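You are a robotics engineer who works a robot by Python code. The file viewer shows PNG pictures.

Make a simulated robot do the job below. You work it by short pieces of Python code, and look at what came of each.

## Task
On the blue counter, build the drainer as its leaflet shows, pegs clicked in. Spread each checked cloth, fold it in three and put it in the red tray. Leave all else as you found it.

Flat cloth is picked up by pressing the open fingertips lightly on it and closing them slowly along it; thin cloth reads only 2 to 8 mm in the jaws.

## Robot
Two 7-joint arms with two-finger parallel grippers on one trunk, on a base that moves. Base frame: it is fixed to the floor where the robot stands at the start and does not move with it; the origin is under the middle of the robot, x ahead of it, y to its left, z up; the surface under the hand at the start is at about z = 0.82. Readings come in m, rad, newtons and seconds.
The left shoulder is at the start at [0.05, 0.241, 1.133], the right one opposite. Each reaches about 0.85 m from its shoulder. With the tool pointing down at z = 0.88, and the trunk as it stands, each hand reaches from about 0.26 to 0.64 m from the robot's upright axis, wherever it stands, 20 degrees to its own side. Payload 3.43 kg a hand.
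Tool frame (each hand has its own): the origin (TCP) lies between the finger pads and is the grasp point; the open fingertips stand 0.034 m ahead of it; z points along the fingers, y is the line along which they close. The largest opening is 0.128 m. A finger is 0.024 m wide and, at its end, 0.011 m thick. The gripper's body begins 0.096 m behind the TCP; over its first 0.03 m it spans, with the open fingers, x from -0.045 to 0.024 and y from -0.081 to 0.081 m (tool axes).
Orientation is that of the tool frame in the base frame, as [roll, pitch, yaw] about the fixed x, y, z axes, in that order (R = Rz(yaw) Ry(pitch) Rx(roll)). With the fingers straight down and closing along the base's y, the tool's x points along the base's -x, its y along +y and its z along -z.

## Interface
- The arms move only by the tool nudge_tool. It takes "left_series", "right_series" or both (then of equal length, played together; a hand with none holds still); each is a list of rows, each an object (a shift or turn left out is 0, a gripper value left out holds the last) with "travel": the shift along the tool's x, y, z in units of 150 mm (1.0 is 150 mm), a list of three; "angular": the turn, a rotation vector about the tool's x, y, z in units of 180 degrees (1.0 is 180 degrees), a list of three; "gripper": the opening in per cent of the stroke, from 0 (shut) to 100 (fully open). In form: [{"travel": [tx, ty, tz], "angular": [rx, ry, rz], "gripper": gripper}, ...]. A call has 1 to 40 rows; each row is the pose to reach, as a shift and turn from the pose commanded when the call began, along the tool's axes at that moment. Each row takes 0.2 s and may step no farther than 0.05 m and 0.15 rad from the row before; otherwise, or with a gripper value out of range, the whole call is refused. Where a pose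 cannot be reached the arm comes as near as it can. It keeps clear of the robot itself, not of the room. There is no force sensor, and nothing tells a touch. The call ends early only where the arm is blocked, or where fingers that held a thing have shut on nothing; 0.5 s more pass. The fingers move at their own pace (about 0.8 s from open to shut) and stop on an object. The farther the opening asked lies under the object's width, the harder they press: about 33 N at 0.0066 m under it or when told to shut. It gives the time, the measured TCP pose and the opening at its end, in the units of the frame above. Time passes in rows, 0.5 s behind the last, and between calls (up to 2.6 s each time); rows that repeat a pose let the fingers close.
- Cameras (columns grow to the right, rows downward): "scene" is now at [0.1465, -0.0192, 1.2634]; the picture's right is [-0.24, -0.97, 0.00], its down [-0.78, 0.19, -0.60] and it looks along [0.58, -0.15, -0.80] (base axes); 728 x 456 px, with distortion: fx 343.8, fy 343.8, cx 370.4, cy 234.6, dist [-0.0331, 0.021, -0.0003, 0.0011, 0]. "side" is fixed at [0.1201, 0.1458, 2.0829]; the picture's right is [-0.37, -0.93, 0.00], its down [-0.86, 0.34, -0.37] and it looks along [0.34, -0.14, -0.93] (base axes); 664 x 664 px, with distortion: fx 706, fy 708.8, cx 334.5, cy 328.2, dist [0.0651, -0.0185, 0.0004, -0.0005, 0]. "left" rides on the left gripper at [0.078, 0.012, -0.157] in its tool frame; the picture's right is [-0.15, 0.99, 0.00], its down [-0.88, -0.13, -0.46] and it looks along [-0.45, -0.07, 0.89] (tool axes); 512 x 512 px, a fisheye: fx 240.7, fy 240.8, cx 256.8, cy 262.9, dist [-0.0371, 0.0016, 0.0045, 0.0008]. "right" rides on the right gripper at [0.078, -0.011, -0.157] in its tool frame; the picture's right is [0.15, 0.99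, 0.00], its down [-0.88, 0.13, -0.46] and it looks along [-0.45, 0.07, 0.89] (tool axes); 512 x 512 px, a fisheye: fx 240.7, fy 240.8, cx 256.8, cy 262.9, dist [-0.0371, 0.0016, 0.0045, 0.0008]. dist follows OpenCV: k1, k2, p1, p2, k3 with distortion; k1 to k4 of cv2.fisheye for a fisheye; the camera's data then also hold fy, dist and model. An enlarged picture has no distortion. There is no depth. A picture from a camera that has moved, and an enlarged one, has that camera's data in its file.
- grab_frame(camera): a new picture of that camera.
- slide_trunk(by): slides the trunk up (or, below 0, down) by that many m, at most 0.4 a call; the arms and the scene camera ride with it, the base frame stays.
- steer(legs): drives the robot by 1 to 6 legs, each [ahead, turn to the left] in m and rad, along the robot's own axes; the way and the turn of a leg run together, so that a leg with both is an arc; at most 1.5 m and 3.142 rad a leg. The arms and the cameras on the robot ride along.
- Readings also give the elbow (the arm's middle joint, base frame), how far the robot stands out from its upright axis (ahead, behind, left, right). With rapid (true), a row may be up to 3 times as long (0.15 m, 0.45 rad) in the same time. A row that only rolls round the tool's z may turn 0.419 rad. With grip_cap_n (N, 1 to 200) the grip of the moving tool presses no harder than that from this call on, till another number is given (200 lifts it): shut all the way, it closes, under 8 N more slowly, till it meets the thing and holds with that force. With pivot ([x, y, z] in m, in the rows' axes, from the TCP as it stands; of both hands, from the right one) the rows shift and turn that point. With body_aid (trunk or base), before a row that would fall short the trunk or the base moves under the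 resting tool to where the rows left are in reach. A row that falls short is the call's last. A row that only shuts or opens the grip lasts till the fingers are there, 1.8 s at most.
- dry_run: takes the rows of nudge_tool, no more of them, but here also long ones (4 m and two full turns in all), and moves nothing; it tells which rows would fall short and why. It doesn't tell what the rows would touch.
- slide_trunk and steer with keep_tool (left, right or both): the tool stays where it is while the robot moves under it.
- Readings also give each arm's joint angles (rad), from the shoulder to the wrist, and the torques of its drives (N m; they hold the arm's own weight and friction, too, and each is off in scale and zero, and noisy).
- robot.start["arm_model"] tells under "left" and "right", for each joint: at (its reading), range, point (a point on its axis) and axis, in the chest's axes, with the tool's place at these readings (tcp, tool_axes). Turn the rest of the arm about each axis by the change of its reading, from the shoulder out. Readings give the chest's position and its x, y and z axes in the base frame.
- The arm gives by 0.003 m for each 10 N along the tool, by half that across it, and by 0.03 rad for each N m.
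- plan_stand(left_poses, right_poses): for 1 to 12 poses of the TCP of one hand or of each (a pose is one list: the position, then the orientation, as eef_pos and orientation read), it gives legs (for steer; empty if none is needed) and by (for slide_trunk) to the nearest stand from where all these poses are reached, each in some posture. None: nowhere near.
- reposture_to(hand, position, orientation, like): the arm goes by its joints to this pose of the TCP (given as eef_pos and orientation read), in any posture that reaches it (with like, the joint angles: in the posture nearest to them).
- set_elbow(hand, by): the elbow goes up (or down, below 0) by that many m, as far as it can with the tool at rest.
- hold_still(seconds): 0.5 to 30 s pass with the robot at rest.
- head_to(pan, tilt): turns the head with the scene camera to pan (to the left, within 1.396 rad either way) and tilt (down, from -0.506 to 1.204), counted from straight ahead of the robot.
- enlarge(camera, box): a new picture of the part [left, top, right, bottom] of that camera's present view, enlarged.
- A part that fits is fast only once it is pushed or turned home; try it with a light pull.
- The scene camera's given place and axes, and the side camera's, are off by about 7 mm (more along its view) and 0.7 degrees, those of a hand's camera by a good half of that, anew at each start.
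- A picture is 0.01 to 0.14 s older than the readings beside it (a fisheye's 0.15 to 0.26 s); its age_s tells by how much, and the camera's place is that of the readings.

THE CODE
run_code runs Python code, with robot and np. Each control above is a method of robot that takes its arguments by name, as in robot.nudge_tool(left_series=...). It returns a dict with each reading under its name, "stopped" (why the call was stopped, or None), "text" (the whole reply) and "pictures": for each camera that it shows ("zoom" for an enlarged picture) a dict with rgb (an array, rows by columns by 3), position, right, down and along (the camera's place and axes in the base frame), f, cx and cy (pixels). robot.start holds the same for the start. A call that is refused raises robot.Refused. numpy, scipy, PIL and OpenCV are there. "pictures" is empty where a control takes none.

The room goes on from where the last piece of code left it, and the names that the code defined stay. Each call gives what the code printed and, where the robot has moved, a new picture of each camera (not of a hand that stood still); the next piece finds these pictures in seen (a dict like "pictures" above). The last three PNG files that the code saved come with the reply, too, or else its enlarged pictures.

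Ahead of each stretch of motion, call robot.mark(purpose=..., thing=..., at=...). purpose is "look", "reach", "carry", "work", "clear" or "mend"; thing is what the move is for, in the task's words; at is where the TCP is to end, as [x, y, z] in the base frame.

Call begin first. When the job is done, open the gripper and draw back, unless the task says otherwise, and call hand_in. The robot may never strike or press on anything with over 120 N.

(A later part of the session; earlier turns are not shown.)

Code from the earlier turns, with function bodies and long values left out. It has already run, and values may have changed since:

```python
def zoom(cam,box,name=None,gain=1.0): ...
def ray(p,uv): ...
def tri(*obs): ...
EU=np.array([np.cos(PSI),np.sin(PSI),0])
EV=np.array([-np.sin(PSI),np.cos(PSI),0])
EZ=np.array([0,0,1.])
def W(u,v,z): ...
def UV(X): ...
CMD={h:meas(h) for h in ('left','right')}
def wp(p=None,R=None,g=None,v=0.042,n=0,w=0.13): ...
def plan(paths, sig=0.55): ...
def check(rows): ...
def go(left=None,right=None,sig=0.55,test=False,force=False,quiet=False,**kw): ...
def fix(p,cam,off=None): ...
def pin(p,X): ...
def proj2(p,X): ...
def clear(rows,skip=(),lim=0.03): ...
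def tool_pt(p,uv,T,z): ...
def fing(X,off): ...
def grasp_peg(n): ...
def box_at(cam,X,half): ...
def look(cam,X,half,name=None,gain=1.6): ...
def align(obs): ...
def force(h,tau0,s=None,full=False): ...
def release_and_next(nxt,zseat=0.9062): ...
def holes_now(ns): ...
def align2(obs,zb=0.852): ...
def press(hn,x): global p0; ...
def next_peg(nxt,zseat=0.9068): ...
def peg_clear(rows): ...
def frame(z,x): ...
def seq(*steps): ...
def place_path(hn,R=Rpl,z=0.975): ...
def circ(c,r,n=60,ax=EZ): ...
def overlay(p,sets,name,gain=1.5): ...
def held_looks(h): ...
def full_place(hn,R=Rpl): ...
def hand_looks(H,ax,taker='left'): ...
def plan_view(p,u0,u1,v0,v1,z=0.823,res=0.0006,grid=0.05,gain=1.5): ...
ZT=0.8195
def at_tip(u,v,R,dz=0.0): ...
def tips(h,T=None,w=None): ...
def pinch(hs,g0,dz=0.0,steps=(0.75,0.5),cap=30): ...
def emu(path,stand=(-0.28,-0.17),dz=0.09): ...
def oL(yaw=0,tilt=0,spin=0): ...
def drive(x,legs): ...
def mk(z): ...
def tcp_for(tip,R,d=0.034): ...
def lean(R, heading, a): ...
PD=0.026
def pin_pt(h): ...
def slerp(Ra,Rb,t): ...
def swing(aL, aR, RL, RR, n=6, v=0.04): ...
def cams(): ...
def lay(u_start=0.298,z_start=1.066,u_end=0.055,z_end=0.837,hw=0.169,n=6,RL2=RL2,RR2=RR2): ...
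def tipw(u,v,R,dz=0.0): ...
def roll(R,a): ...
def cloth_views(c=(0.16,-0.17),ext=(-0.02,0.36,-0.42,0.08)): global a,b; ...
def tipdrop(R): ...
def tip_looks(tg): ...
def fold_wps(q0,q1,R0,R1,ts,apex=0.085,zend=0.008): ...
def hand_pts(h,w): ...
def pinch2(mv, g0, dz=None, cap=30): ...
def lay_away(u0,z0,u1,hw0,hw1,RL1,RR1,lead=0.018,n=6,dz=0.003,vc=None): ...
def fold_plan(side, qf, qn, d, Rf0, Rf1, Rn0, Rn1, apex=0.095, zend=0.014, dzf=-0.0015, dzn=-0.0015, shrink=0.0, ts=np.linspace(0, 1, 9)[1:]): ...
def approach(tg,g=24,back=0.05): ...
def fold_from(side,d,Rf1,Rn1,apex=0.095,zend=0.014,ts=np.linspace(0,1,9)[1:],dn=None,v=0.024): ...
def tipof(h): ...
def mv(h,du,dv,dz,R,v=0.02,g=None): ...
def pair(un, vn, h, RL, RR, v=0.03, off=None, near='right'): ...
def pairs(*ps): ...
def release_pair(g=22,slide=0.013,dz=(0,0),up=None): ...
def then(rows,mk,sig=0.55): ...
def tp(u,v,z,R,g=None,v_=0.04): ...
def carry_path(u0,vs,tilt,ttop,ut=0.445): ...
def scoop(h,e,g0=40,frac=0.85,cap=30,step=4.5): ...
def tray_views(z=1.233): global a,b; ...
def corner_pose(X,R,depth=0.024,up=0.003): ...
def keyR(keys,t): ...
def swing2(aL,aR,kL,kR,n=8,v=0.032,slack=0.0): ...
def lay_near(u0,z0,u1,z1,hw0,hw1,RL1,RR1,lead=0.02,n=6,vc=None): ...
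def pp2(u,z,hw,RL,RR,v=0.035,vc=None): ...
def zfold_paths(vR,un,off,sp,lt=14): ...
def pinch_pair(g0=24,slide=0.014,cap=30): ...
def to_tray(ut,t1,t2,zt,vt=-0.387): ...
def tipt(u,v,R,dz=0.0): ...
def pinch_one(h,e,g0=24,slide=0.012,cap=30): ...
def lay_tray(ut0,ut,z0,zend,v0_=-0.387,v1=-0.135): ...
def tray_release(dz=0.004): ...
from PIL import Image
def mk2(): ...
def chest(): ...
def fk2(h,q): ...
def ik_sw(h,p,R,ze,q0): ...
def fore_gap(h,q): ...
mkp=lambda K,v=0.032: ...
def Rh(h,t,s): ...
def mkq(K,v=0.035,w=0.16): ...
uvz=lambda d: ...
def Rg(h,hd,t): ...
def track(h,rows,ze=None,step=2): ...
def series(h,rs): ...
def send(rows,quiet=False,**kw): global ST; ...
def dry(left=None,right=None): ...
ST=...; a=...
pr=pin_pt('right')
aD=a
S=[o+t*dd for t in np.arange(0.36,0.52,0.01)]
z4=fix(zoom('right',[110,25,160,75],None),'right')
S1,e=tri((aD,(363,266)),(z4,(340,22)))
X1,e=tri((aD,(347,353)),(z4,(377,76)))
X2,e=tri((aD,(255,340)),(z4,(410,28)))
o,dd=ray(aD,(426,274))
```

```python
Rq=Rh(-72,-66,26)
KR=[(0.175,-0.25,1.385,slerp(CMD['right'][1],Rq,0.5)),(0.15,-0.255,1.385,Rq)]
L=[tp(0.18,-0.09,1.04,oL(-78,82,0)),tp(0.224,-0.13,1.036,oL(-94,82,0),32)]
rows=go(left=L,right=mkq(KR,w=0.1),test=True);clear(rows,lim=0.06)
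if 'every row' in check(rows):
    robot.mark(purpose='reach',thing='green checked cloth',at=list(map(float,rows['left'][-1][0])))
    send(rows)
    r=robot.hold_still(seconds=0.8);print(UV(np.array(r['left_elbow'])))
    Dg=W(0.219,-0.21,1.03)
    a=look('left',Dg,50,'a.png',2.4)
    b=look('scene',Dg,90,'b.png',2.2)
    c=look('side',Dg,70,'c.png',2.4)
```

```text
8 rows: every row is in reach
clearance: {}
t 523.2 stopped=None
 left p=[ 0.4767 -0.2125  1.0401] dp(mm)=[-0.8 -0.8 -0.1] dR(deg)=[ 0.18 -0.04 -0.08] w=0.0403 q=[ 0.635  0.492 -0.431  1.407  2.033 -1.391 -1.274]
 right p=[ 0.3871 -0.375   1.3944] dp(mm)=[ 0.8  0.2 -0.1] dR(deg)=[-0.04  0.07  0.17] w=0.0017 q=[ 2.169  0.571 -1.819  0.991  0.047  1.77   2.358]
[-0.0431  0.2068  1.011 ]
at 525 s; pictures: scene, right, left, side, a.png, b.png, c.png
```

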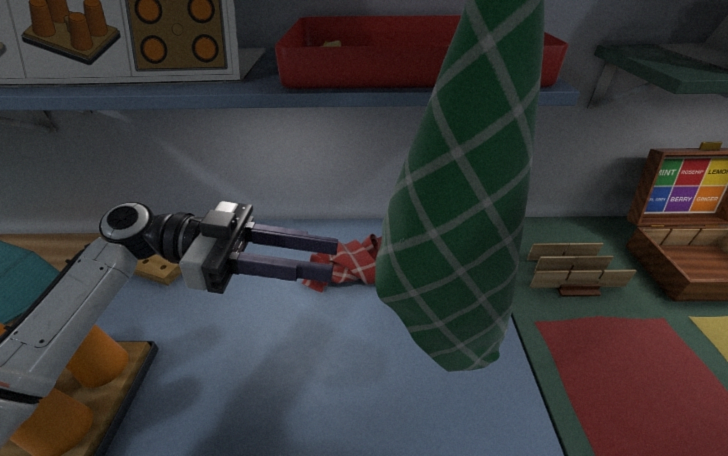

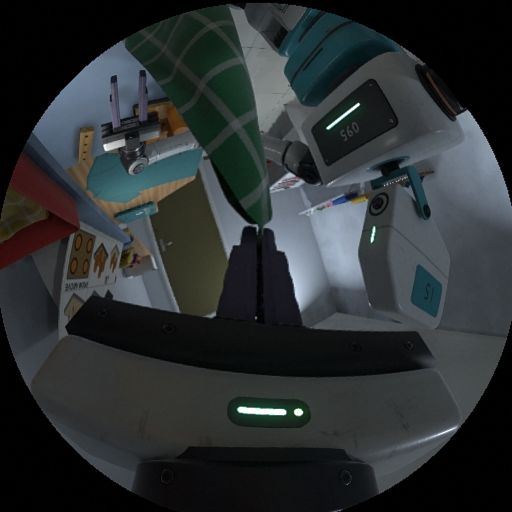

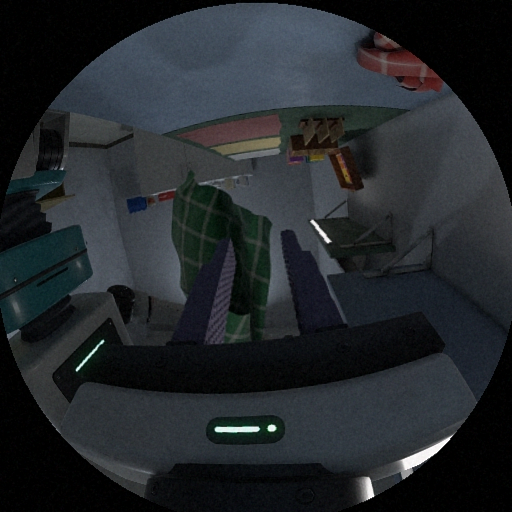

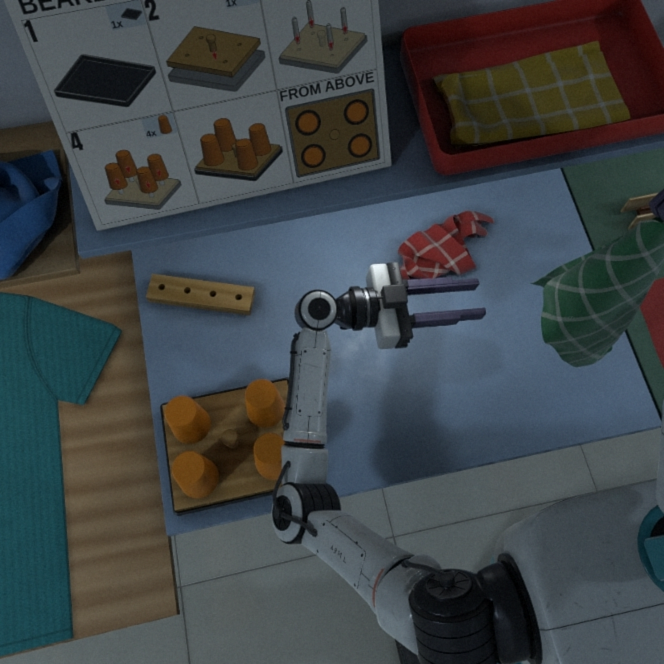

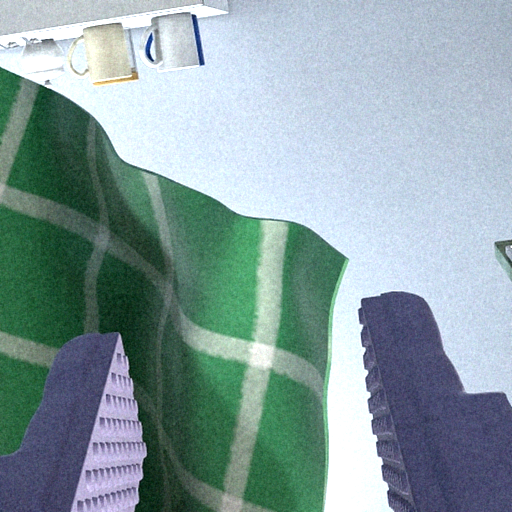

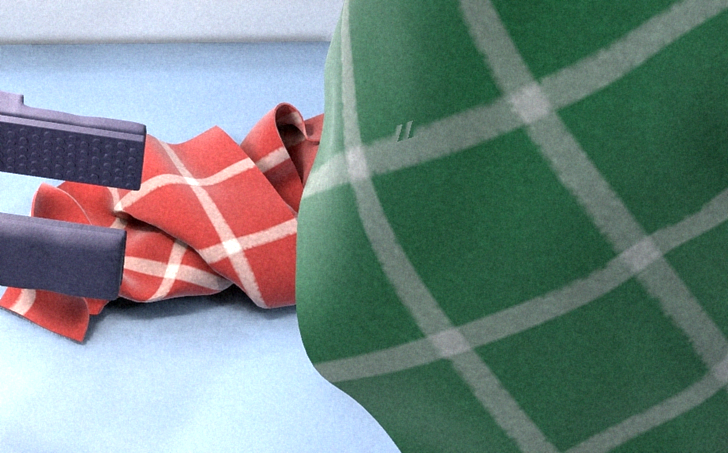

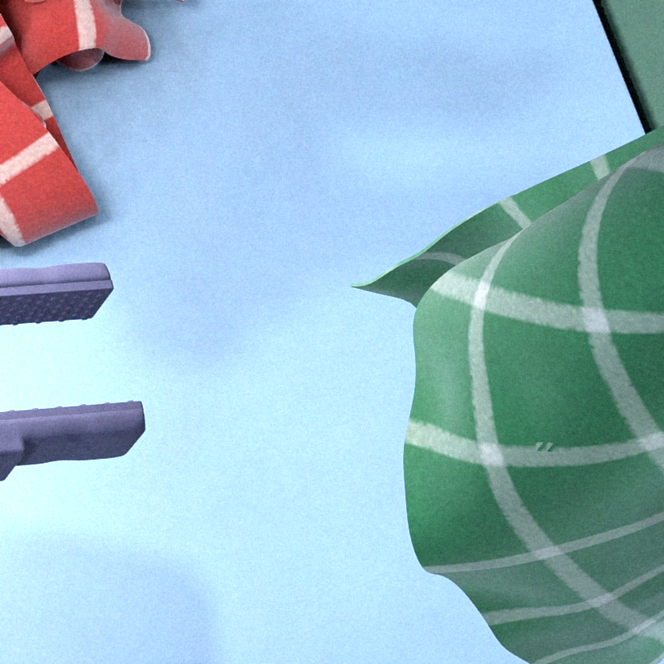

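```python
XD,e=tri((a,(348,259)),(c,(352,286)));print('D',UV(XD),e)
Y,e=tri((a,(323,385)),(c,(420,257)));print('l1',UV(Y),e)
th=np.radians(34);Rt=np.array([[np.cos(th),-np.sin(th)],[np.sin(th),np.cos(th)]])
print('s1 predicted',np.array([0.15,-0.255])+Rt@np.array([0.064,-0.0256]))
o,dd=ray(a,(275,220))
for t in np.arange(0.28,0.33,0.01): Y=o+t*dd;print(np.round(UV(Y),3),round(np.linalg.norm(Y-XD),4),np.round(proj2(c,np.array([Y]))[0]))
```

```text
D [ 0.2376 -0.2209  1.0315] [0.0034, 0.0034]
l1 [ 0.2279 -0.2325  1.0663] [0.0023, 0.0023]
s1 predicted [ 0.2174 -0.2404]
[ 0.225 -0.214  1.02 ] 0.0186 [333. 327.]
[ 0.224 -0.224  1.021] 0.0172 [362. 322.]
[ 0.223 -0.233  1.023] 0.0211 [391. 317.]
[ 0.222 -0.243  1.024] 0.0282 [420. 312.]
[ 0.222 -0.253  1.025] 0.0366 [449. 308.]
at 525 s; pictures: none, as the robot has not moved
```

```python
XD=W(0.239,-0.221,1.031);R=oL(-110,93,0)
pD=corner_pose(XD,R,depth=0.023,up=0.003)-0.003*EU
rows=plan({'left':[wp(pD-0.06*R[:,2],R,31,v=0.03,w=0.1),wp(pD,R,v=0.022)]})
rows['left']+=[(pD,R,0)]*2
t=check(rows);print(t);clear(rows,lim=0.06)
for ze in (1.0,1.05):
    q,e=ik_sw('left',pD-0.06*R[:,2],R,ze,ST['left_joint angles']);print(np.round(q,2),round(e,4),round(fore_gap('left',q),3))
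if 'every row' in t:
    robot.mark(purpose='reach',thing='green checked cloth',at=list(map(float,pD)))
    send(rows,grip_cap_n=30)
    a=look('left',XD,45,'a.png',2.6);c=look('side',XD,50,'c.png',2.4)
```

```text
every row is in reach
clearance: {}
[ 0.86  0.    0.    0.71  1.62 -1.88 -1.55] 0.0535 0.115
[ 0.93 -0.   -0.    0.58  1.6  -1.91 -1.61] 0.0097 0.122
t 528.2 stopped=None
 left p=[ 0.473  -0.3235  1.0331] dp(mm)=[-0.6 -0.7 -0.3] dR(deg)=[-0.2   0.04  0.05] w=0.0019 q=[ 0.881  0.086 -0.513  0.768  2.066 -1.639 -1.574]
 right p=[ 0.387  -0.3751  1.3942] dp(mm)=[ 0.7  0.1 -0.3] dR(deg)=[-0.04  0.07  0.17] w=0.0017 q=[ 2.171  0.572 -1.819  0.993  0.045  1.768  2.358]
at 529 s; pictures: scene, left, side, a.png, c.png
```

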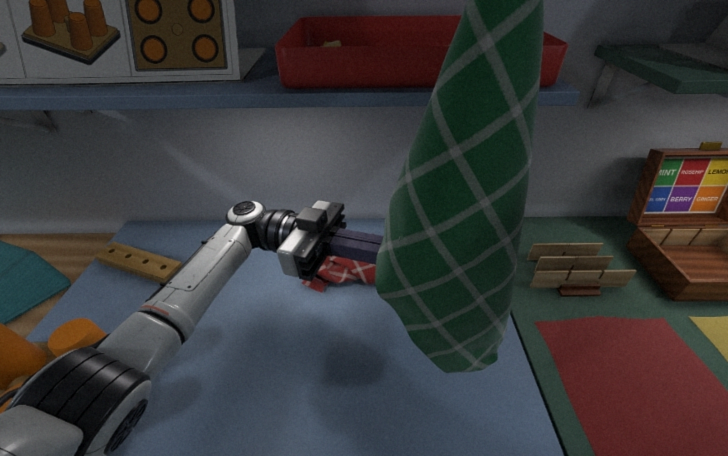

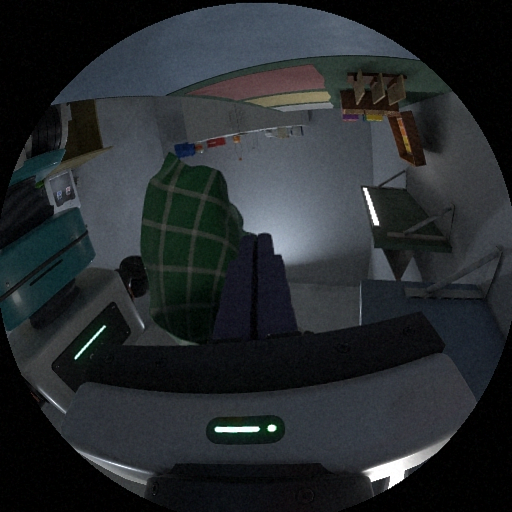

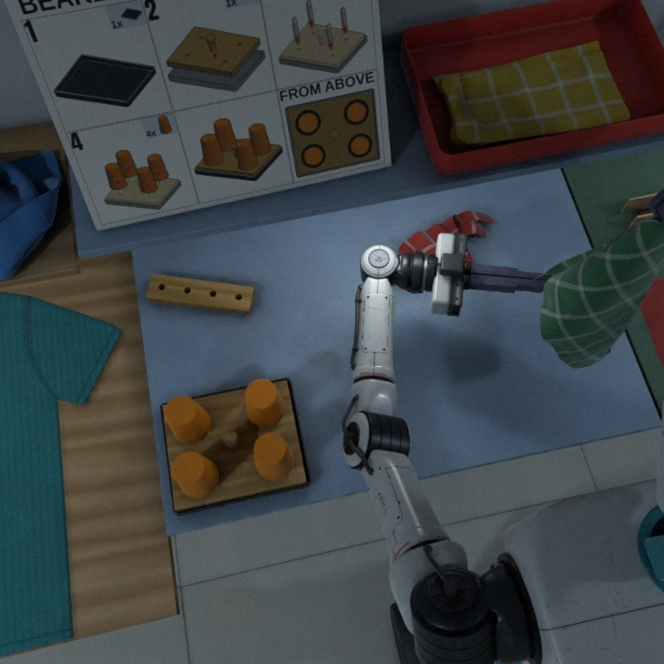

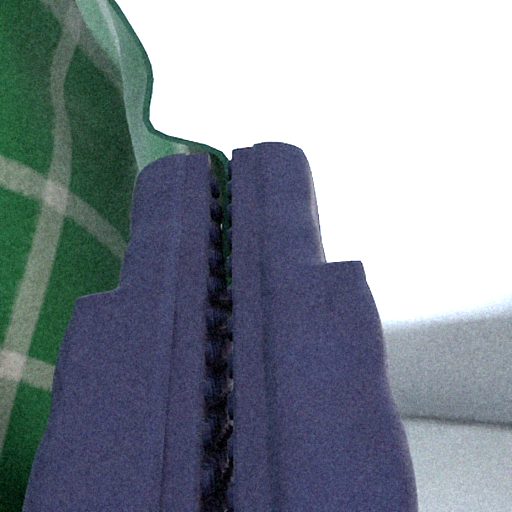

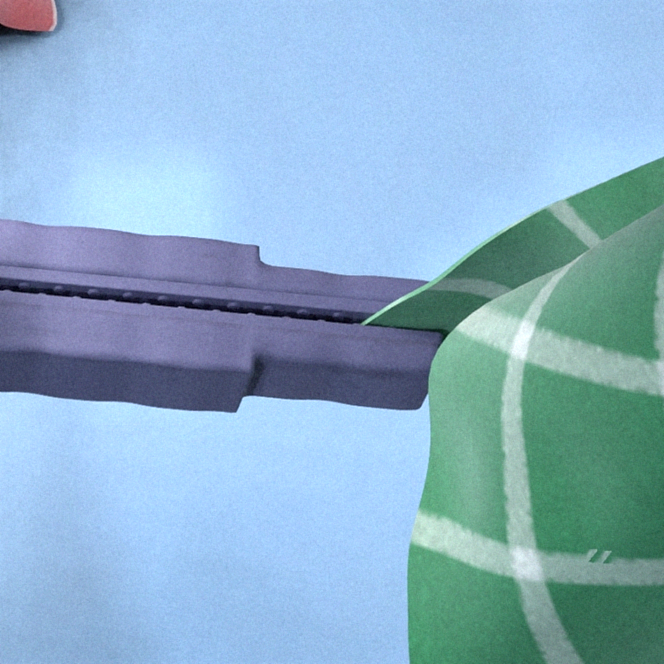

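```python
print(UV(pin_pt('left')),UV(pin_pt('right')),np.linalg.norm(pin_pt('left')-pin_pt('right')))
KR=[(0.125,-0.272,1.358,Rg(-62,92,48)),(0.085,-0.30,1.315,Rg(-22,65,26)),(0.05,-0.33,1.25,Rg(28,65,18)),(0.02,-0.345,1.17,Rg(70,82,14)),(0.0,-0.348,1.10,oL(90,12,180))]
KL=[(0.218,-0.205,1.047,oL(-108,88,0)),(0.185,-0.14,1.063,oL(-105,77,0)),(0.115,-0.06,1.087,oL(-99,62,0)),(0.045,-0.008,1.105,oL(-92,46,0)),(0.0,0.008,1.10,oL(-88,36,0))]
rows=go(left=mkq(KL,0.03,0.135),right=mkq(KR,0.03,0.135),test=True);clear(rows,lim=0.05)
print(np.round([np.linalg.norm((a_[0]+PD*a_[1][:,2])-(b_[0]+PD*b_[1][:,2])) for a_,b_ in zip(rows['left'],rows['right'])],3))
if 'every row' in check(rows):
    robot.mark(purpose='work',thing='green checked cloth',at=list(map(float,rows['left'][-1][0])))
    send(rows);print(UV(np.array(ST['left_elbow'])))
    r=robot.head_to(pan=0.0,tilt=0.95);ST=r
    a=look('scene',W(0.0,-0.17,0.98),270,'a.png',2.0)
    b=look('side',W(0.0,-0.17,1.0),150,'b.png',2.2)
```

```text
[ 0.2309 -0.2351  1.0348] [ 0.15  -0.255  1.385] 0.3599840646821975
30 rows: every row is in reach
clearance: {}
[0.358 0.354 0.349 0.344 0.34  0.336 0.333 0.328 0.324 0.32  0.318 0.316 0.315 0.314 0.312 0.31  0.309 0.31  0.313 0.317 0.321 0.322 0.324 0.328 0.333 0.34
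 0.345 0.349 0.354 0.356]
t 535.1 stopped=None
 left p=[ 0.2721 -0.0542  1.1195] dp(mm)=[-1.  -0.3 -1.5] dR(deg)=[-0.09  0.08  0.02] w=0.0019 q=[ 0.476  1.391 -0.016  2.426  2.161 -1.456 -0.527]
 right p=[ 0.2146 -0.4265  1.1248] dp(mm)=[ 0.2 -0.5 -0.6] dR(deg)=[-0.02  0.38 -0.08] w=0.0017 q=[ 2.077  1.115 -1.532  2.398 -0.998  1.531 -0.234]
[-0.1788  0.3725  1.182 ]
at 538 s; pictures: scene, right, left, side, a.png, b.png
```

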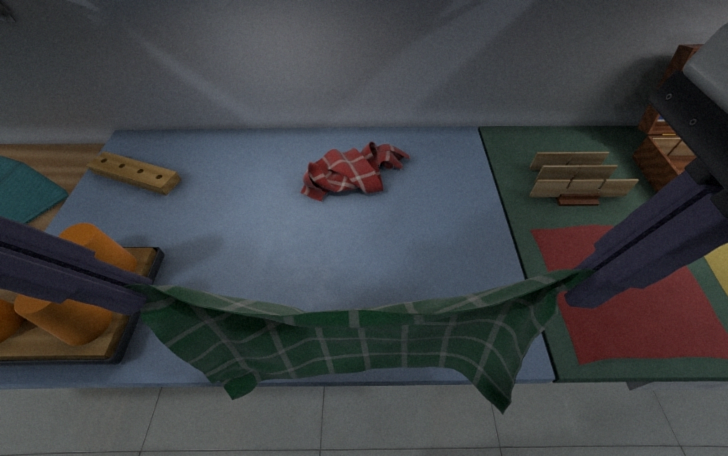

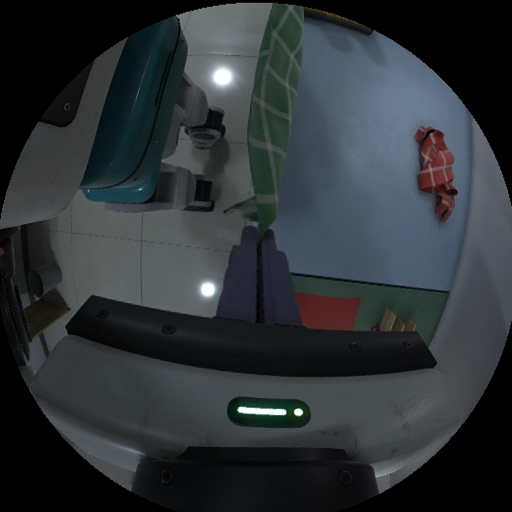

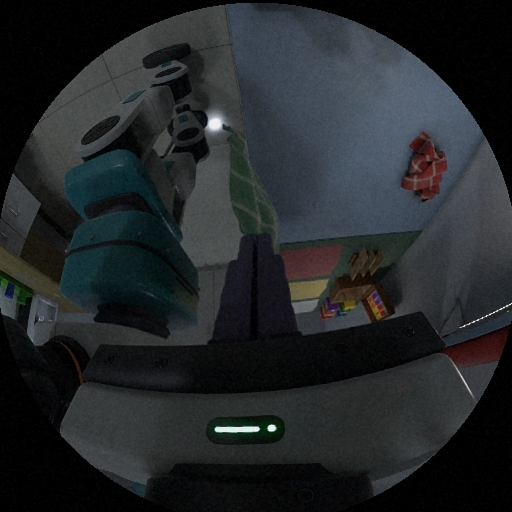

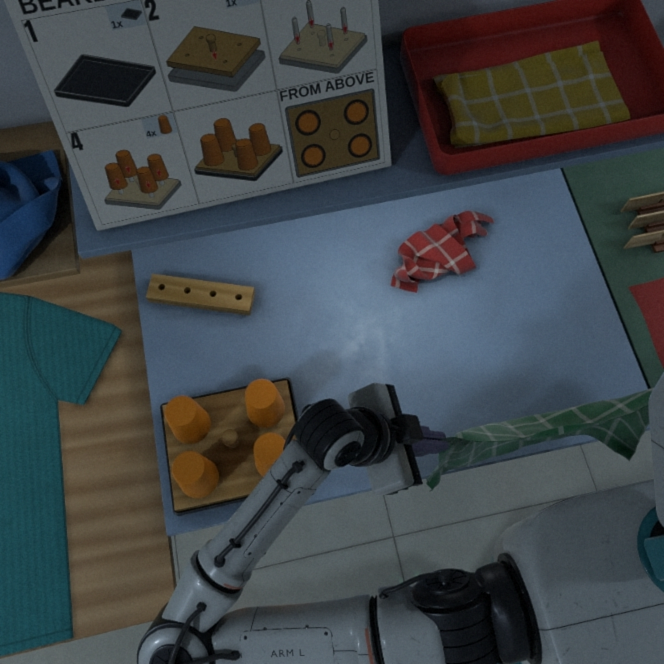

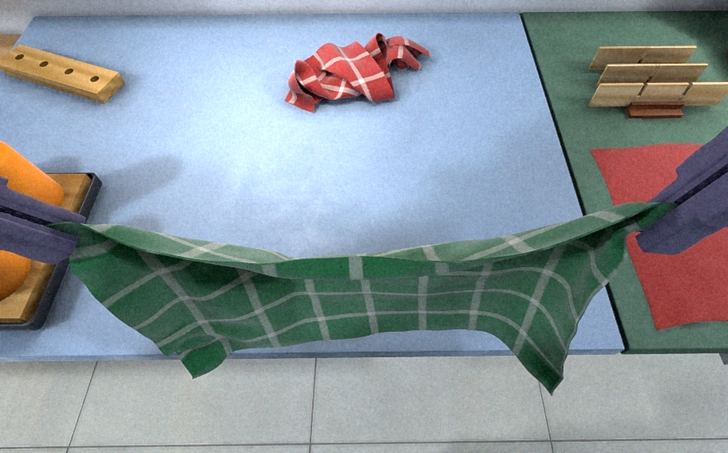

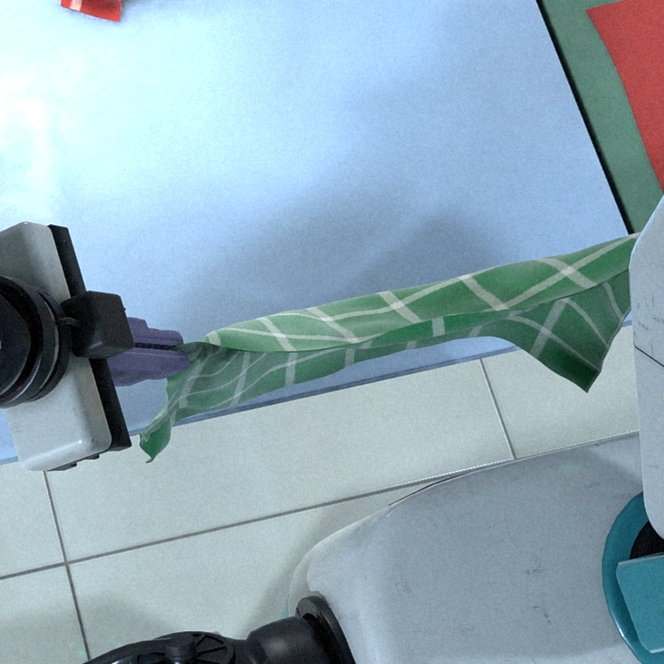

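```python
RL=oL(-88,34,0);RR=oL(90,10,180)
P=pairs(pp2(0.004,1.084,0.1845,RL,RR,.012))
rows=go(test=True,**P)
robot.mark(purpose='work',thing='green checked cloth',at=list(map(float,rows['left'][-1][0])))
send(rows)
a=look('scene',W(0.0,-0.17,0.98),270,'a.png',2.0)
b=look('side',W(0.0,-0.17,1.0),150,'b.png',2.2)
```

```text
4 rows: every row is in reach
t 539.3 stopped=None
 left p=[ 0.2769 -0.0497  1.1048] dp(mm)=[-1.1 -0.8 -0.8] dR(deg)=[0.09 0.07 0.08] w=0.0019 q=[ 0.466  1.395 -0.054  2.429  2.107 -1.457 -0.541]
 right p=[ 0.2175 -0.4325  1.1094] dp(mm)=[ 0.  -0.3 -0.2] dR(deg)=[0.09 0.01 0.07] w=0.0017 q=[ 2.079  1.115 -1.593  2.416 -1.052  1.517 -0.241]
at 540 s; pictures: scene, right, left, side, a.png, b.png
```

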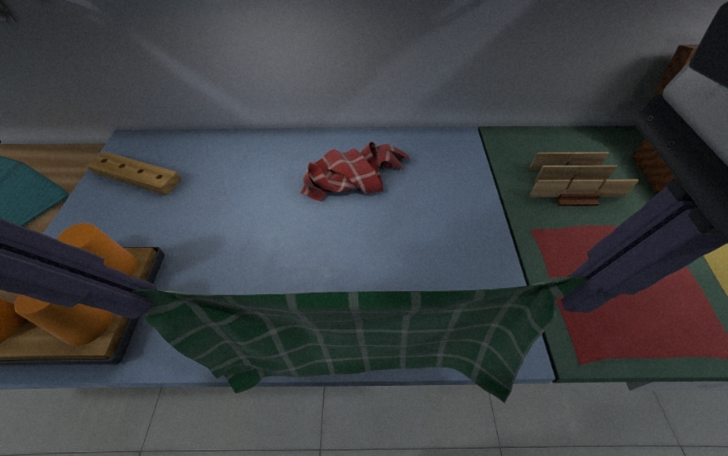

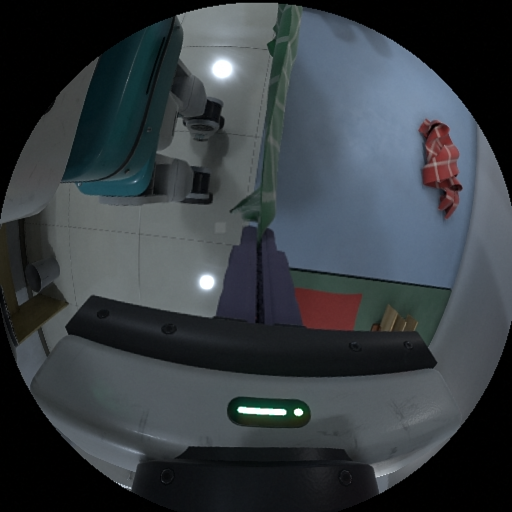

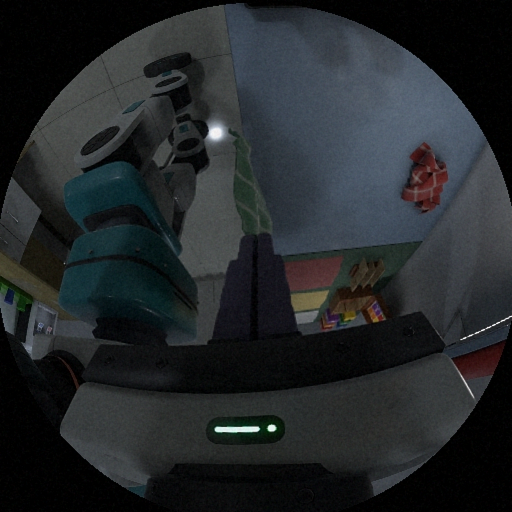

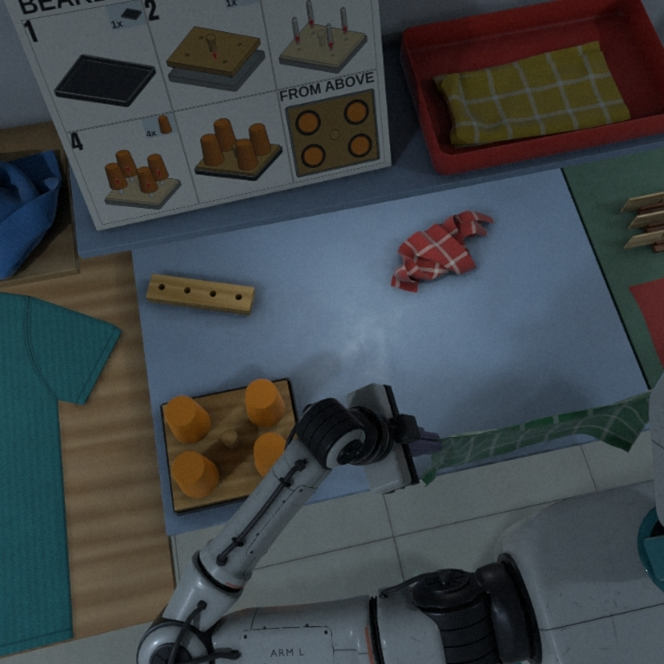

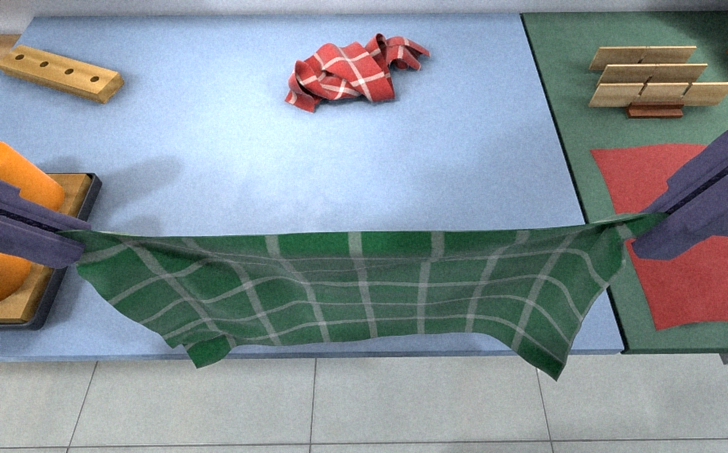

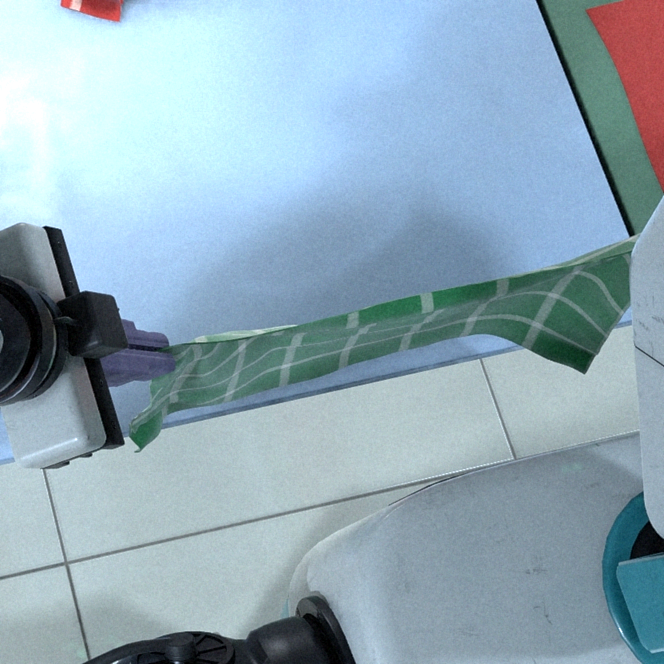

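```python
hw=0.1845
P=pairs(pp2(0.02,1.066,hw,RL,RR,.022),pp2(0.075,1.040,hw,oL(-89,34,0),oL(91,10,180),.03),pp2(0.175,0.948,hw,oL(-92,34,0),oL(92,10,180),.03),pp2(0.272,0.840,hw,oL(-94,34,0),oL(94,10,180),.024))
rows=go(test=True,**P);clear(rows,lim=0.04)
robot.mark(purpose='work',thing='green checked cloth',at=list(map(float,rows['left'][-1][0])))
send(rows);print(UV(np.array(ST['left_elbow'])))
r=robot.head_to(pan=0.0,tilt=0.88);ST=r
cloth_views()
```

```text
16 rows: every row is in reach
clearance: {'l:counter': (0.007, 15), 'r:counter': (0.01, 15)}
t 543.5 stopped=None
 left p=[ 0.5435 -0.0922  0.8611] dp(mm)=[-0.7 -0.9 -0.5] dR(deg)=[ 0.02 -0.28 -0.05] w=0.0019 q=[ 0.834  0.569 -0.705  1.127  1.438 -1.506 -1.382]
 right p=[ 0.4822 -0.4742  0.8655] dp(mm)=[-0.3  0.2 -0.1] dR(deg)=[0.1  0.19 0.17] w=0.0017 q=[ 1.459  0.593 -1.799  1.29  -1.424  1.166 -0.984]
[-0.0124  0.2238  1.054 ]
at 545 s; pictures: scene, right, left, side, a.png, b.png
```

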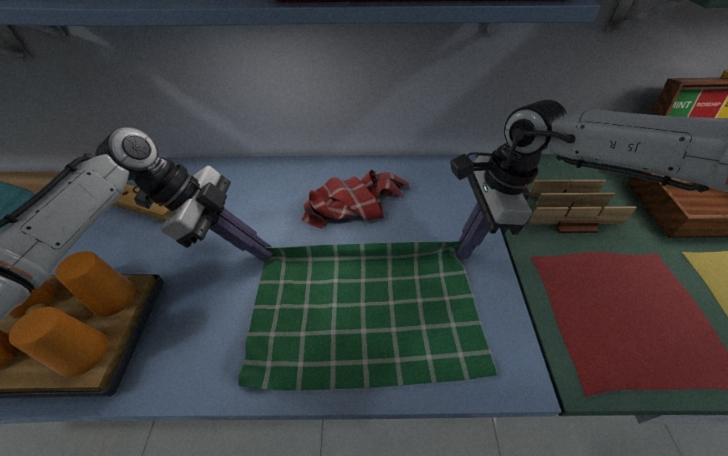

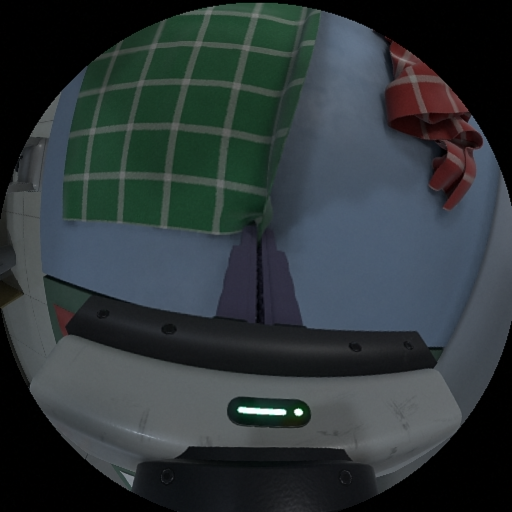

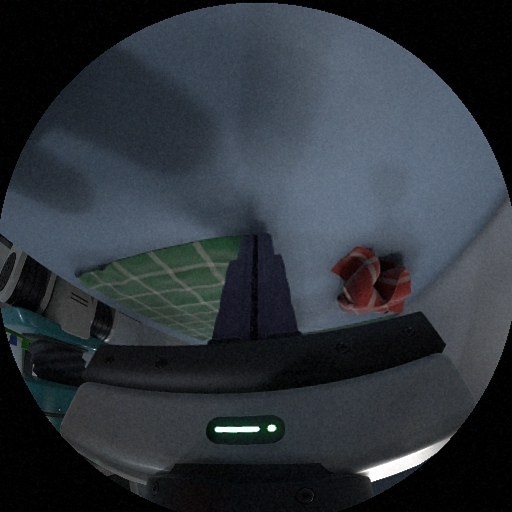

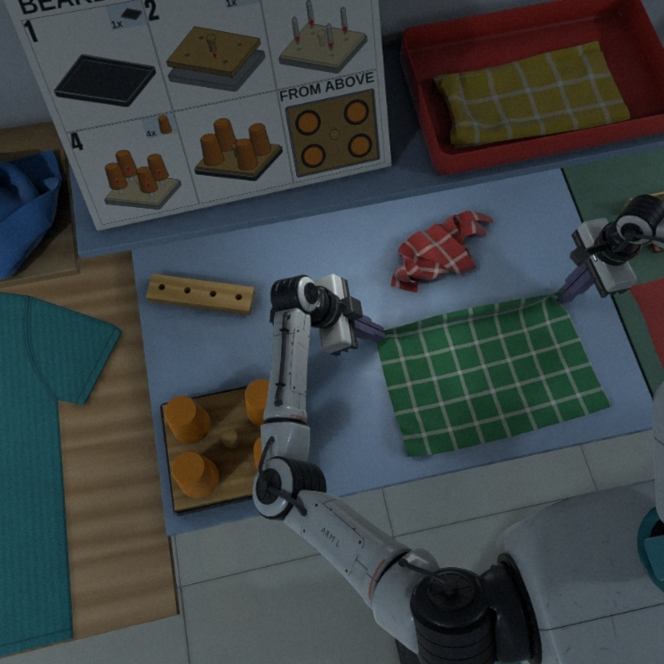

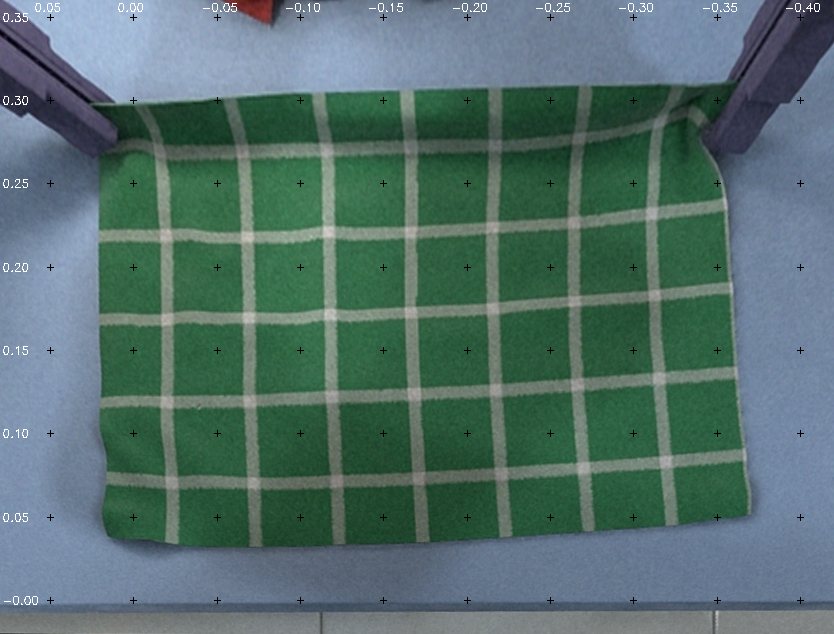

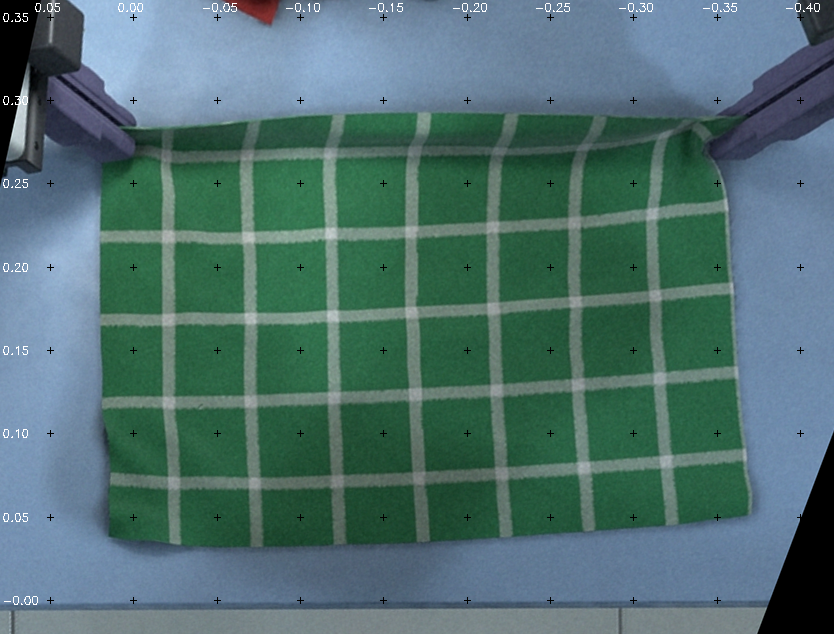

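```python
rows={}
for h,k,s in (('left',0.8,1),('right',1.15,-1)):
    p,R=CMD[h]
    rows[h]=[(p+0.006*k*EU-0.001*EZ,R,0),(p+0.011*k*EU-0.002*EZ,R,0),(p+0.014*k*EU-0.002*EZ,R,23),(p+(0.014*k+0.006)*EU-0.002*EZ,R,23),(p+(0.014*k+0.013)*EU-0.001*EZ+0.002*s*EV,R,23),(p+(0.014*k+0.018)*EU+0.002*EZ+0.006*s*EV,R,23)]
RLp=oL(-89,40,0);RRp=oL(91,13,180)
def mk():
    tl,tr=UV(tipof('left')),UV(tipof('right'))
    return {'left':[tp(tl[0]+0.002,tl[1]+0.02,ZT+0.045,CMD['left'][1],v_=0.02),tp(0.29,0.035,ZT+0.055,slerp(CMD['left'][1],RLp,0.6)),tp(0.282,0.03,ZT+0.05,RLp,24)],
            'right':[tp(tr[0]+0.002,tr[1]-0.012,ZT+0.055,CMD['right'][1],v_=0.02),tp(0.20,-0.22,ZT+0.11,oL(92,12,180)),tp(0.07,-0.02,ZT+0.07,RRp,24)]}
r1=then(rows,mk);t=check(r1);print(len(r1['left']),t);clear(r1,lim=0.04)
if 'every row' in t:
    robot.mark(purpose='clear',thing='green checked cloth',at=list(map(float,r1['left'][-1][0])))
    send(r1);print(UV(np.array(ST['left_elbow'])))
    cloth_views()
```

```text
21 every row is in reach
clearance: {'l:counter': (0.005, 1), 'r:counter': (0.008, 1), 'r:shelf': (0.013, 9), 'r:rimF': (0.034, 9), 'r:rimR': (0.036, 8)}
t 549.4 stopped=None
 left p=[ 0.5557 -0.0732  0.8919] dp(mm)=[-0.2 -0.6 -0.6] dR(deg)=[-0.23 -0.04  0.21] w=0.0298 q=[ 0.822  0.613 -0.607  1.121  1.525 -1.524 -1.365]
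 right p=[ 0.3341 -0.1141  0.9181] dp(mm)=[-0.9  0.3 -0.6] dR(deg)=[-0.23 -0.06 -0.09] w=0.0298 q=[ 1.583 -0.08  -1.812  1.618 -1.599  1.107  0.122]
[-0.0205  0.2367  1.056 ]
at 549 s; pictures: scene, right, left, side, a.png, b.png
```

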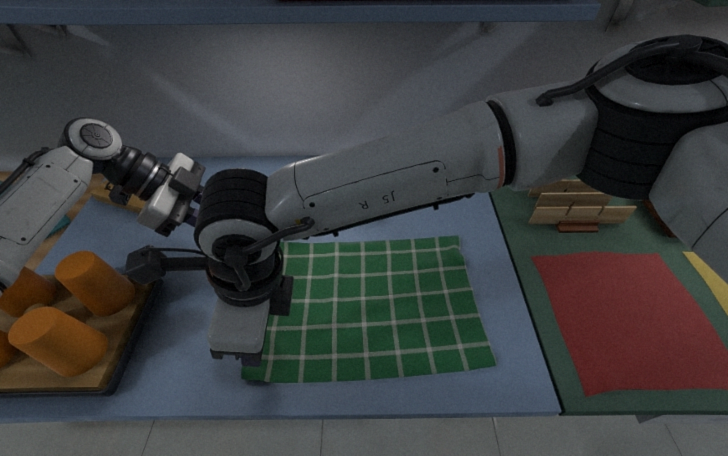

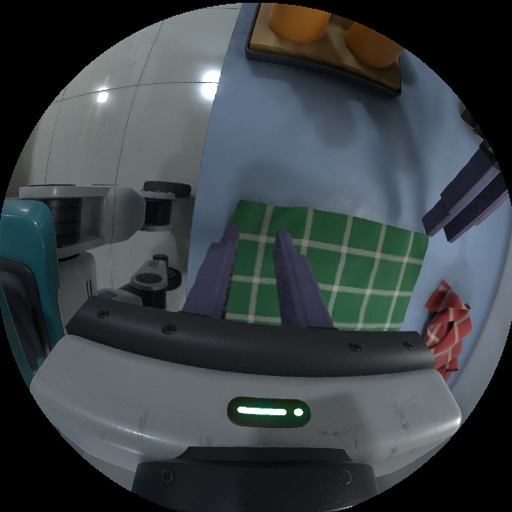

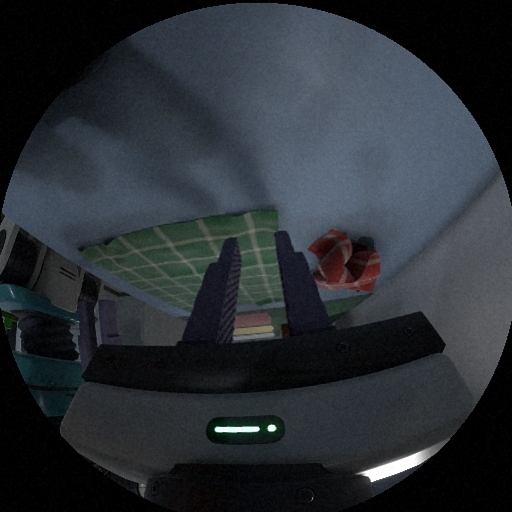

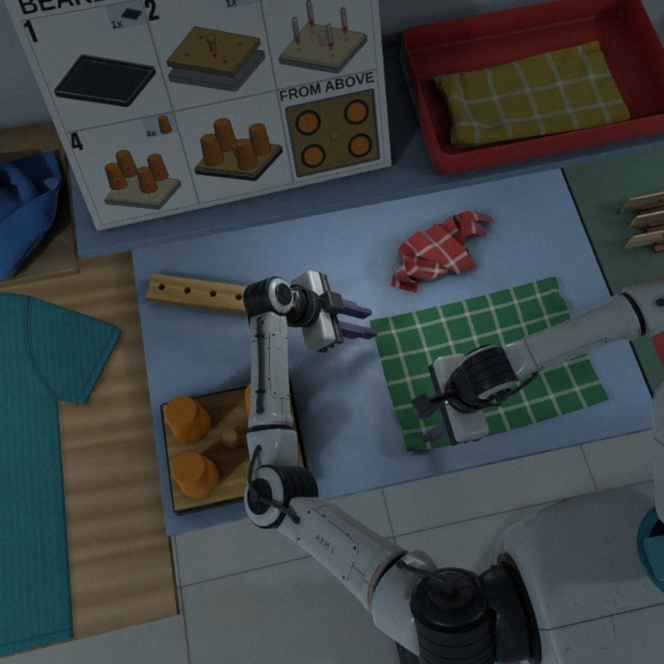

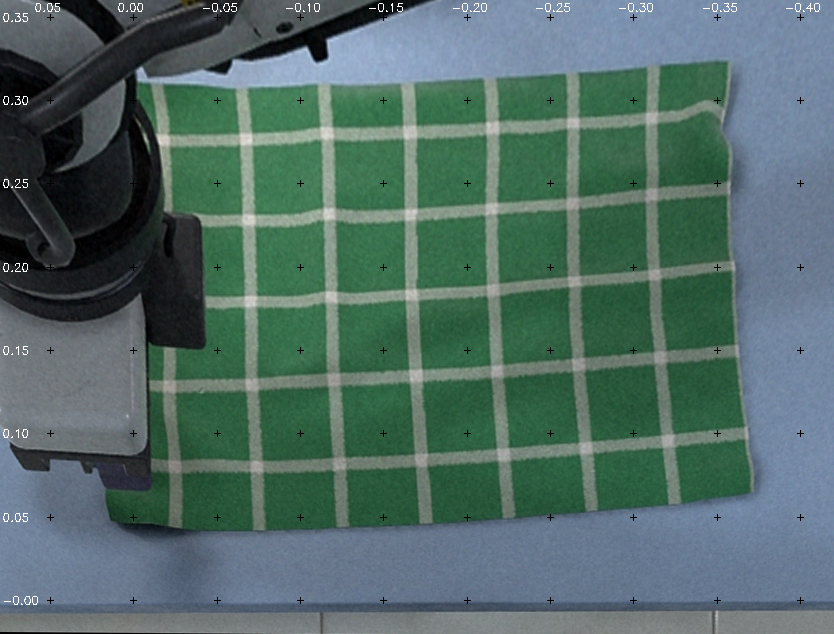

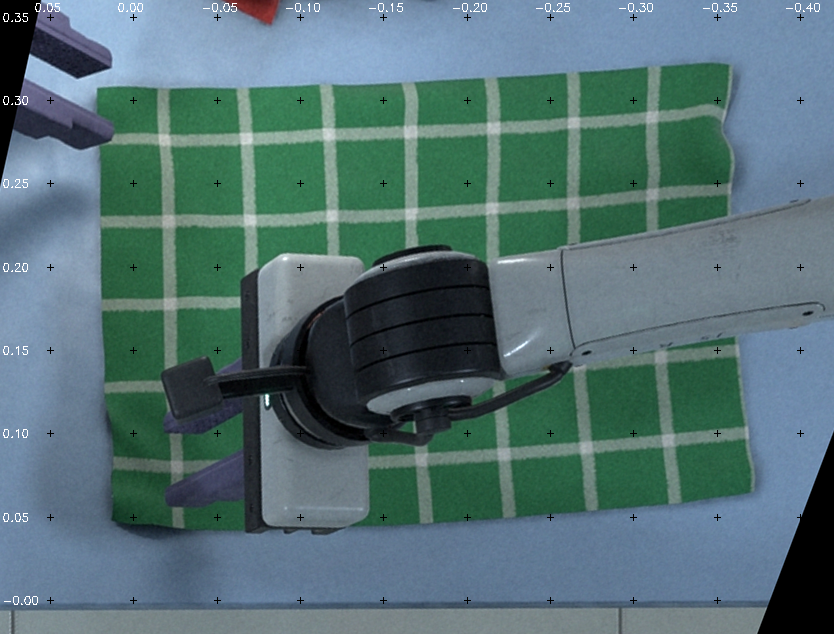

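```python
z=look('right',W(0.06,0.0,0.825),50,'c.png',1.7)
RLp=oL(-88,40,0);RRp=oL(92,13,180)
pL=tipw(0.308-0.022,0.021-0.009,RLp,-0.0015);pR=tipw(0.045+0.024,0.013-0.011,RRp,-0.0015)
L=[wp(pL+0.02*EZ+0.004*EV,RLp,24,v=0.025),wp(pL,RLp,v=0.012)]
Rr=[wp(pR+0.025*EZ,RRp,24,v=0.025),wp(pR,RRp,v=0.012)]
rows=go(left=L,right=Rr,test=True);clear(rows,lim=0.04)
overlay(z,[tips('right',(pR,RRp))],'c.png',1.7)
```

```text
6 rows: every row is in reach
clearance: {'l:counter': (-0.001, 5), 'r:counter': (-0.0, 5)}
at 549 s; pictures: scene, side, c.png
```

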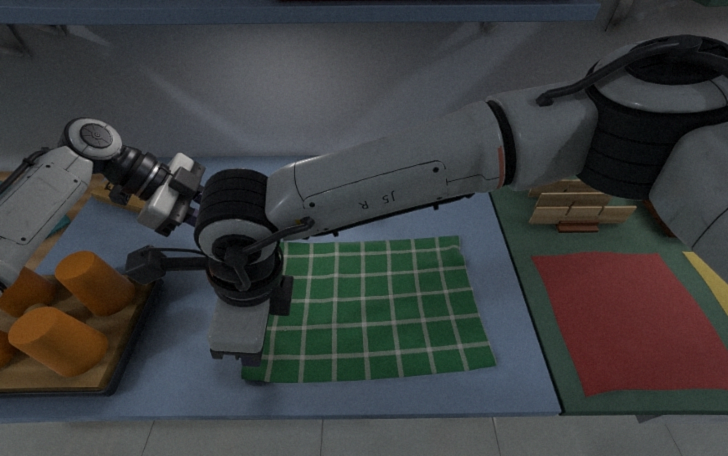

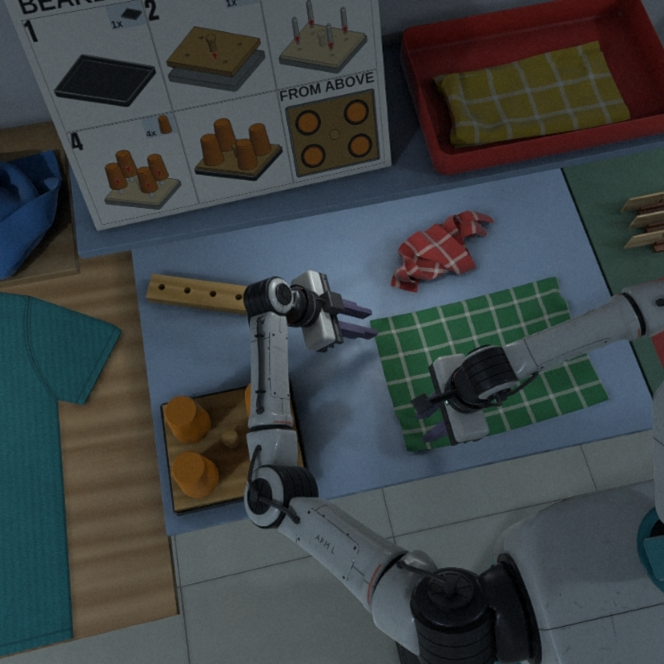

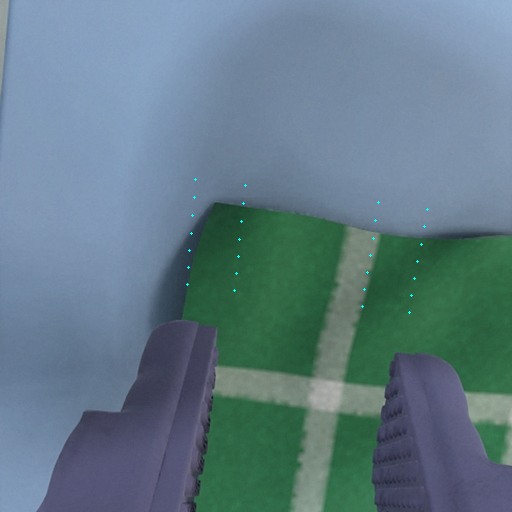

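```python
pR=tipw(0.045+0.025,0.013-0.012,RRp,-0.0015)
Rr=[wp(pR+0.025*EZ,RRp,24,v=0.025),wp(pR,RRp,v=0.012)]
robot.mark(purpose='reach',thing='green checked cloth',at=list(map(float,pL)))
go(left=L,right=Rr,quiet=True)
robot.mark(purpose='work',thing='green checked cloth',at=list(map(float,pL)))
pinch_pair()
a=look('right',tipof('right'),50,'a.png',1.8);b=look('left',tipof('left'),50,'b.png',2.4);c=look('side',W(0.18,-0.02,0.82),100,'c.png',2.0)
```

```text
t 552.3 stopped=None
 left p=[ 0.5426 -0.0964  0.8551] dp(mm)=[ 0.5 -1.2  2.5] dR(deg)=[-0.68 -0.38  0.24] w=0.0027 q=[ 0.745  0.588 -0.637  1.15   1.508 -1.415 -1.358]
 right p=[ 0.3522 -0.0909  0.8578] dp(mm)=[-0.6  0.7  2.3] dR(deg)=[0.19 0.07 0.15] w=0.0027 q=[ 1.447 -0.182 -1.887  1.398 -1.644  1.031  0.003]
at 552 s; pictures: scene, right, left, side, a.png, b.png, c.png
```

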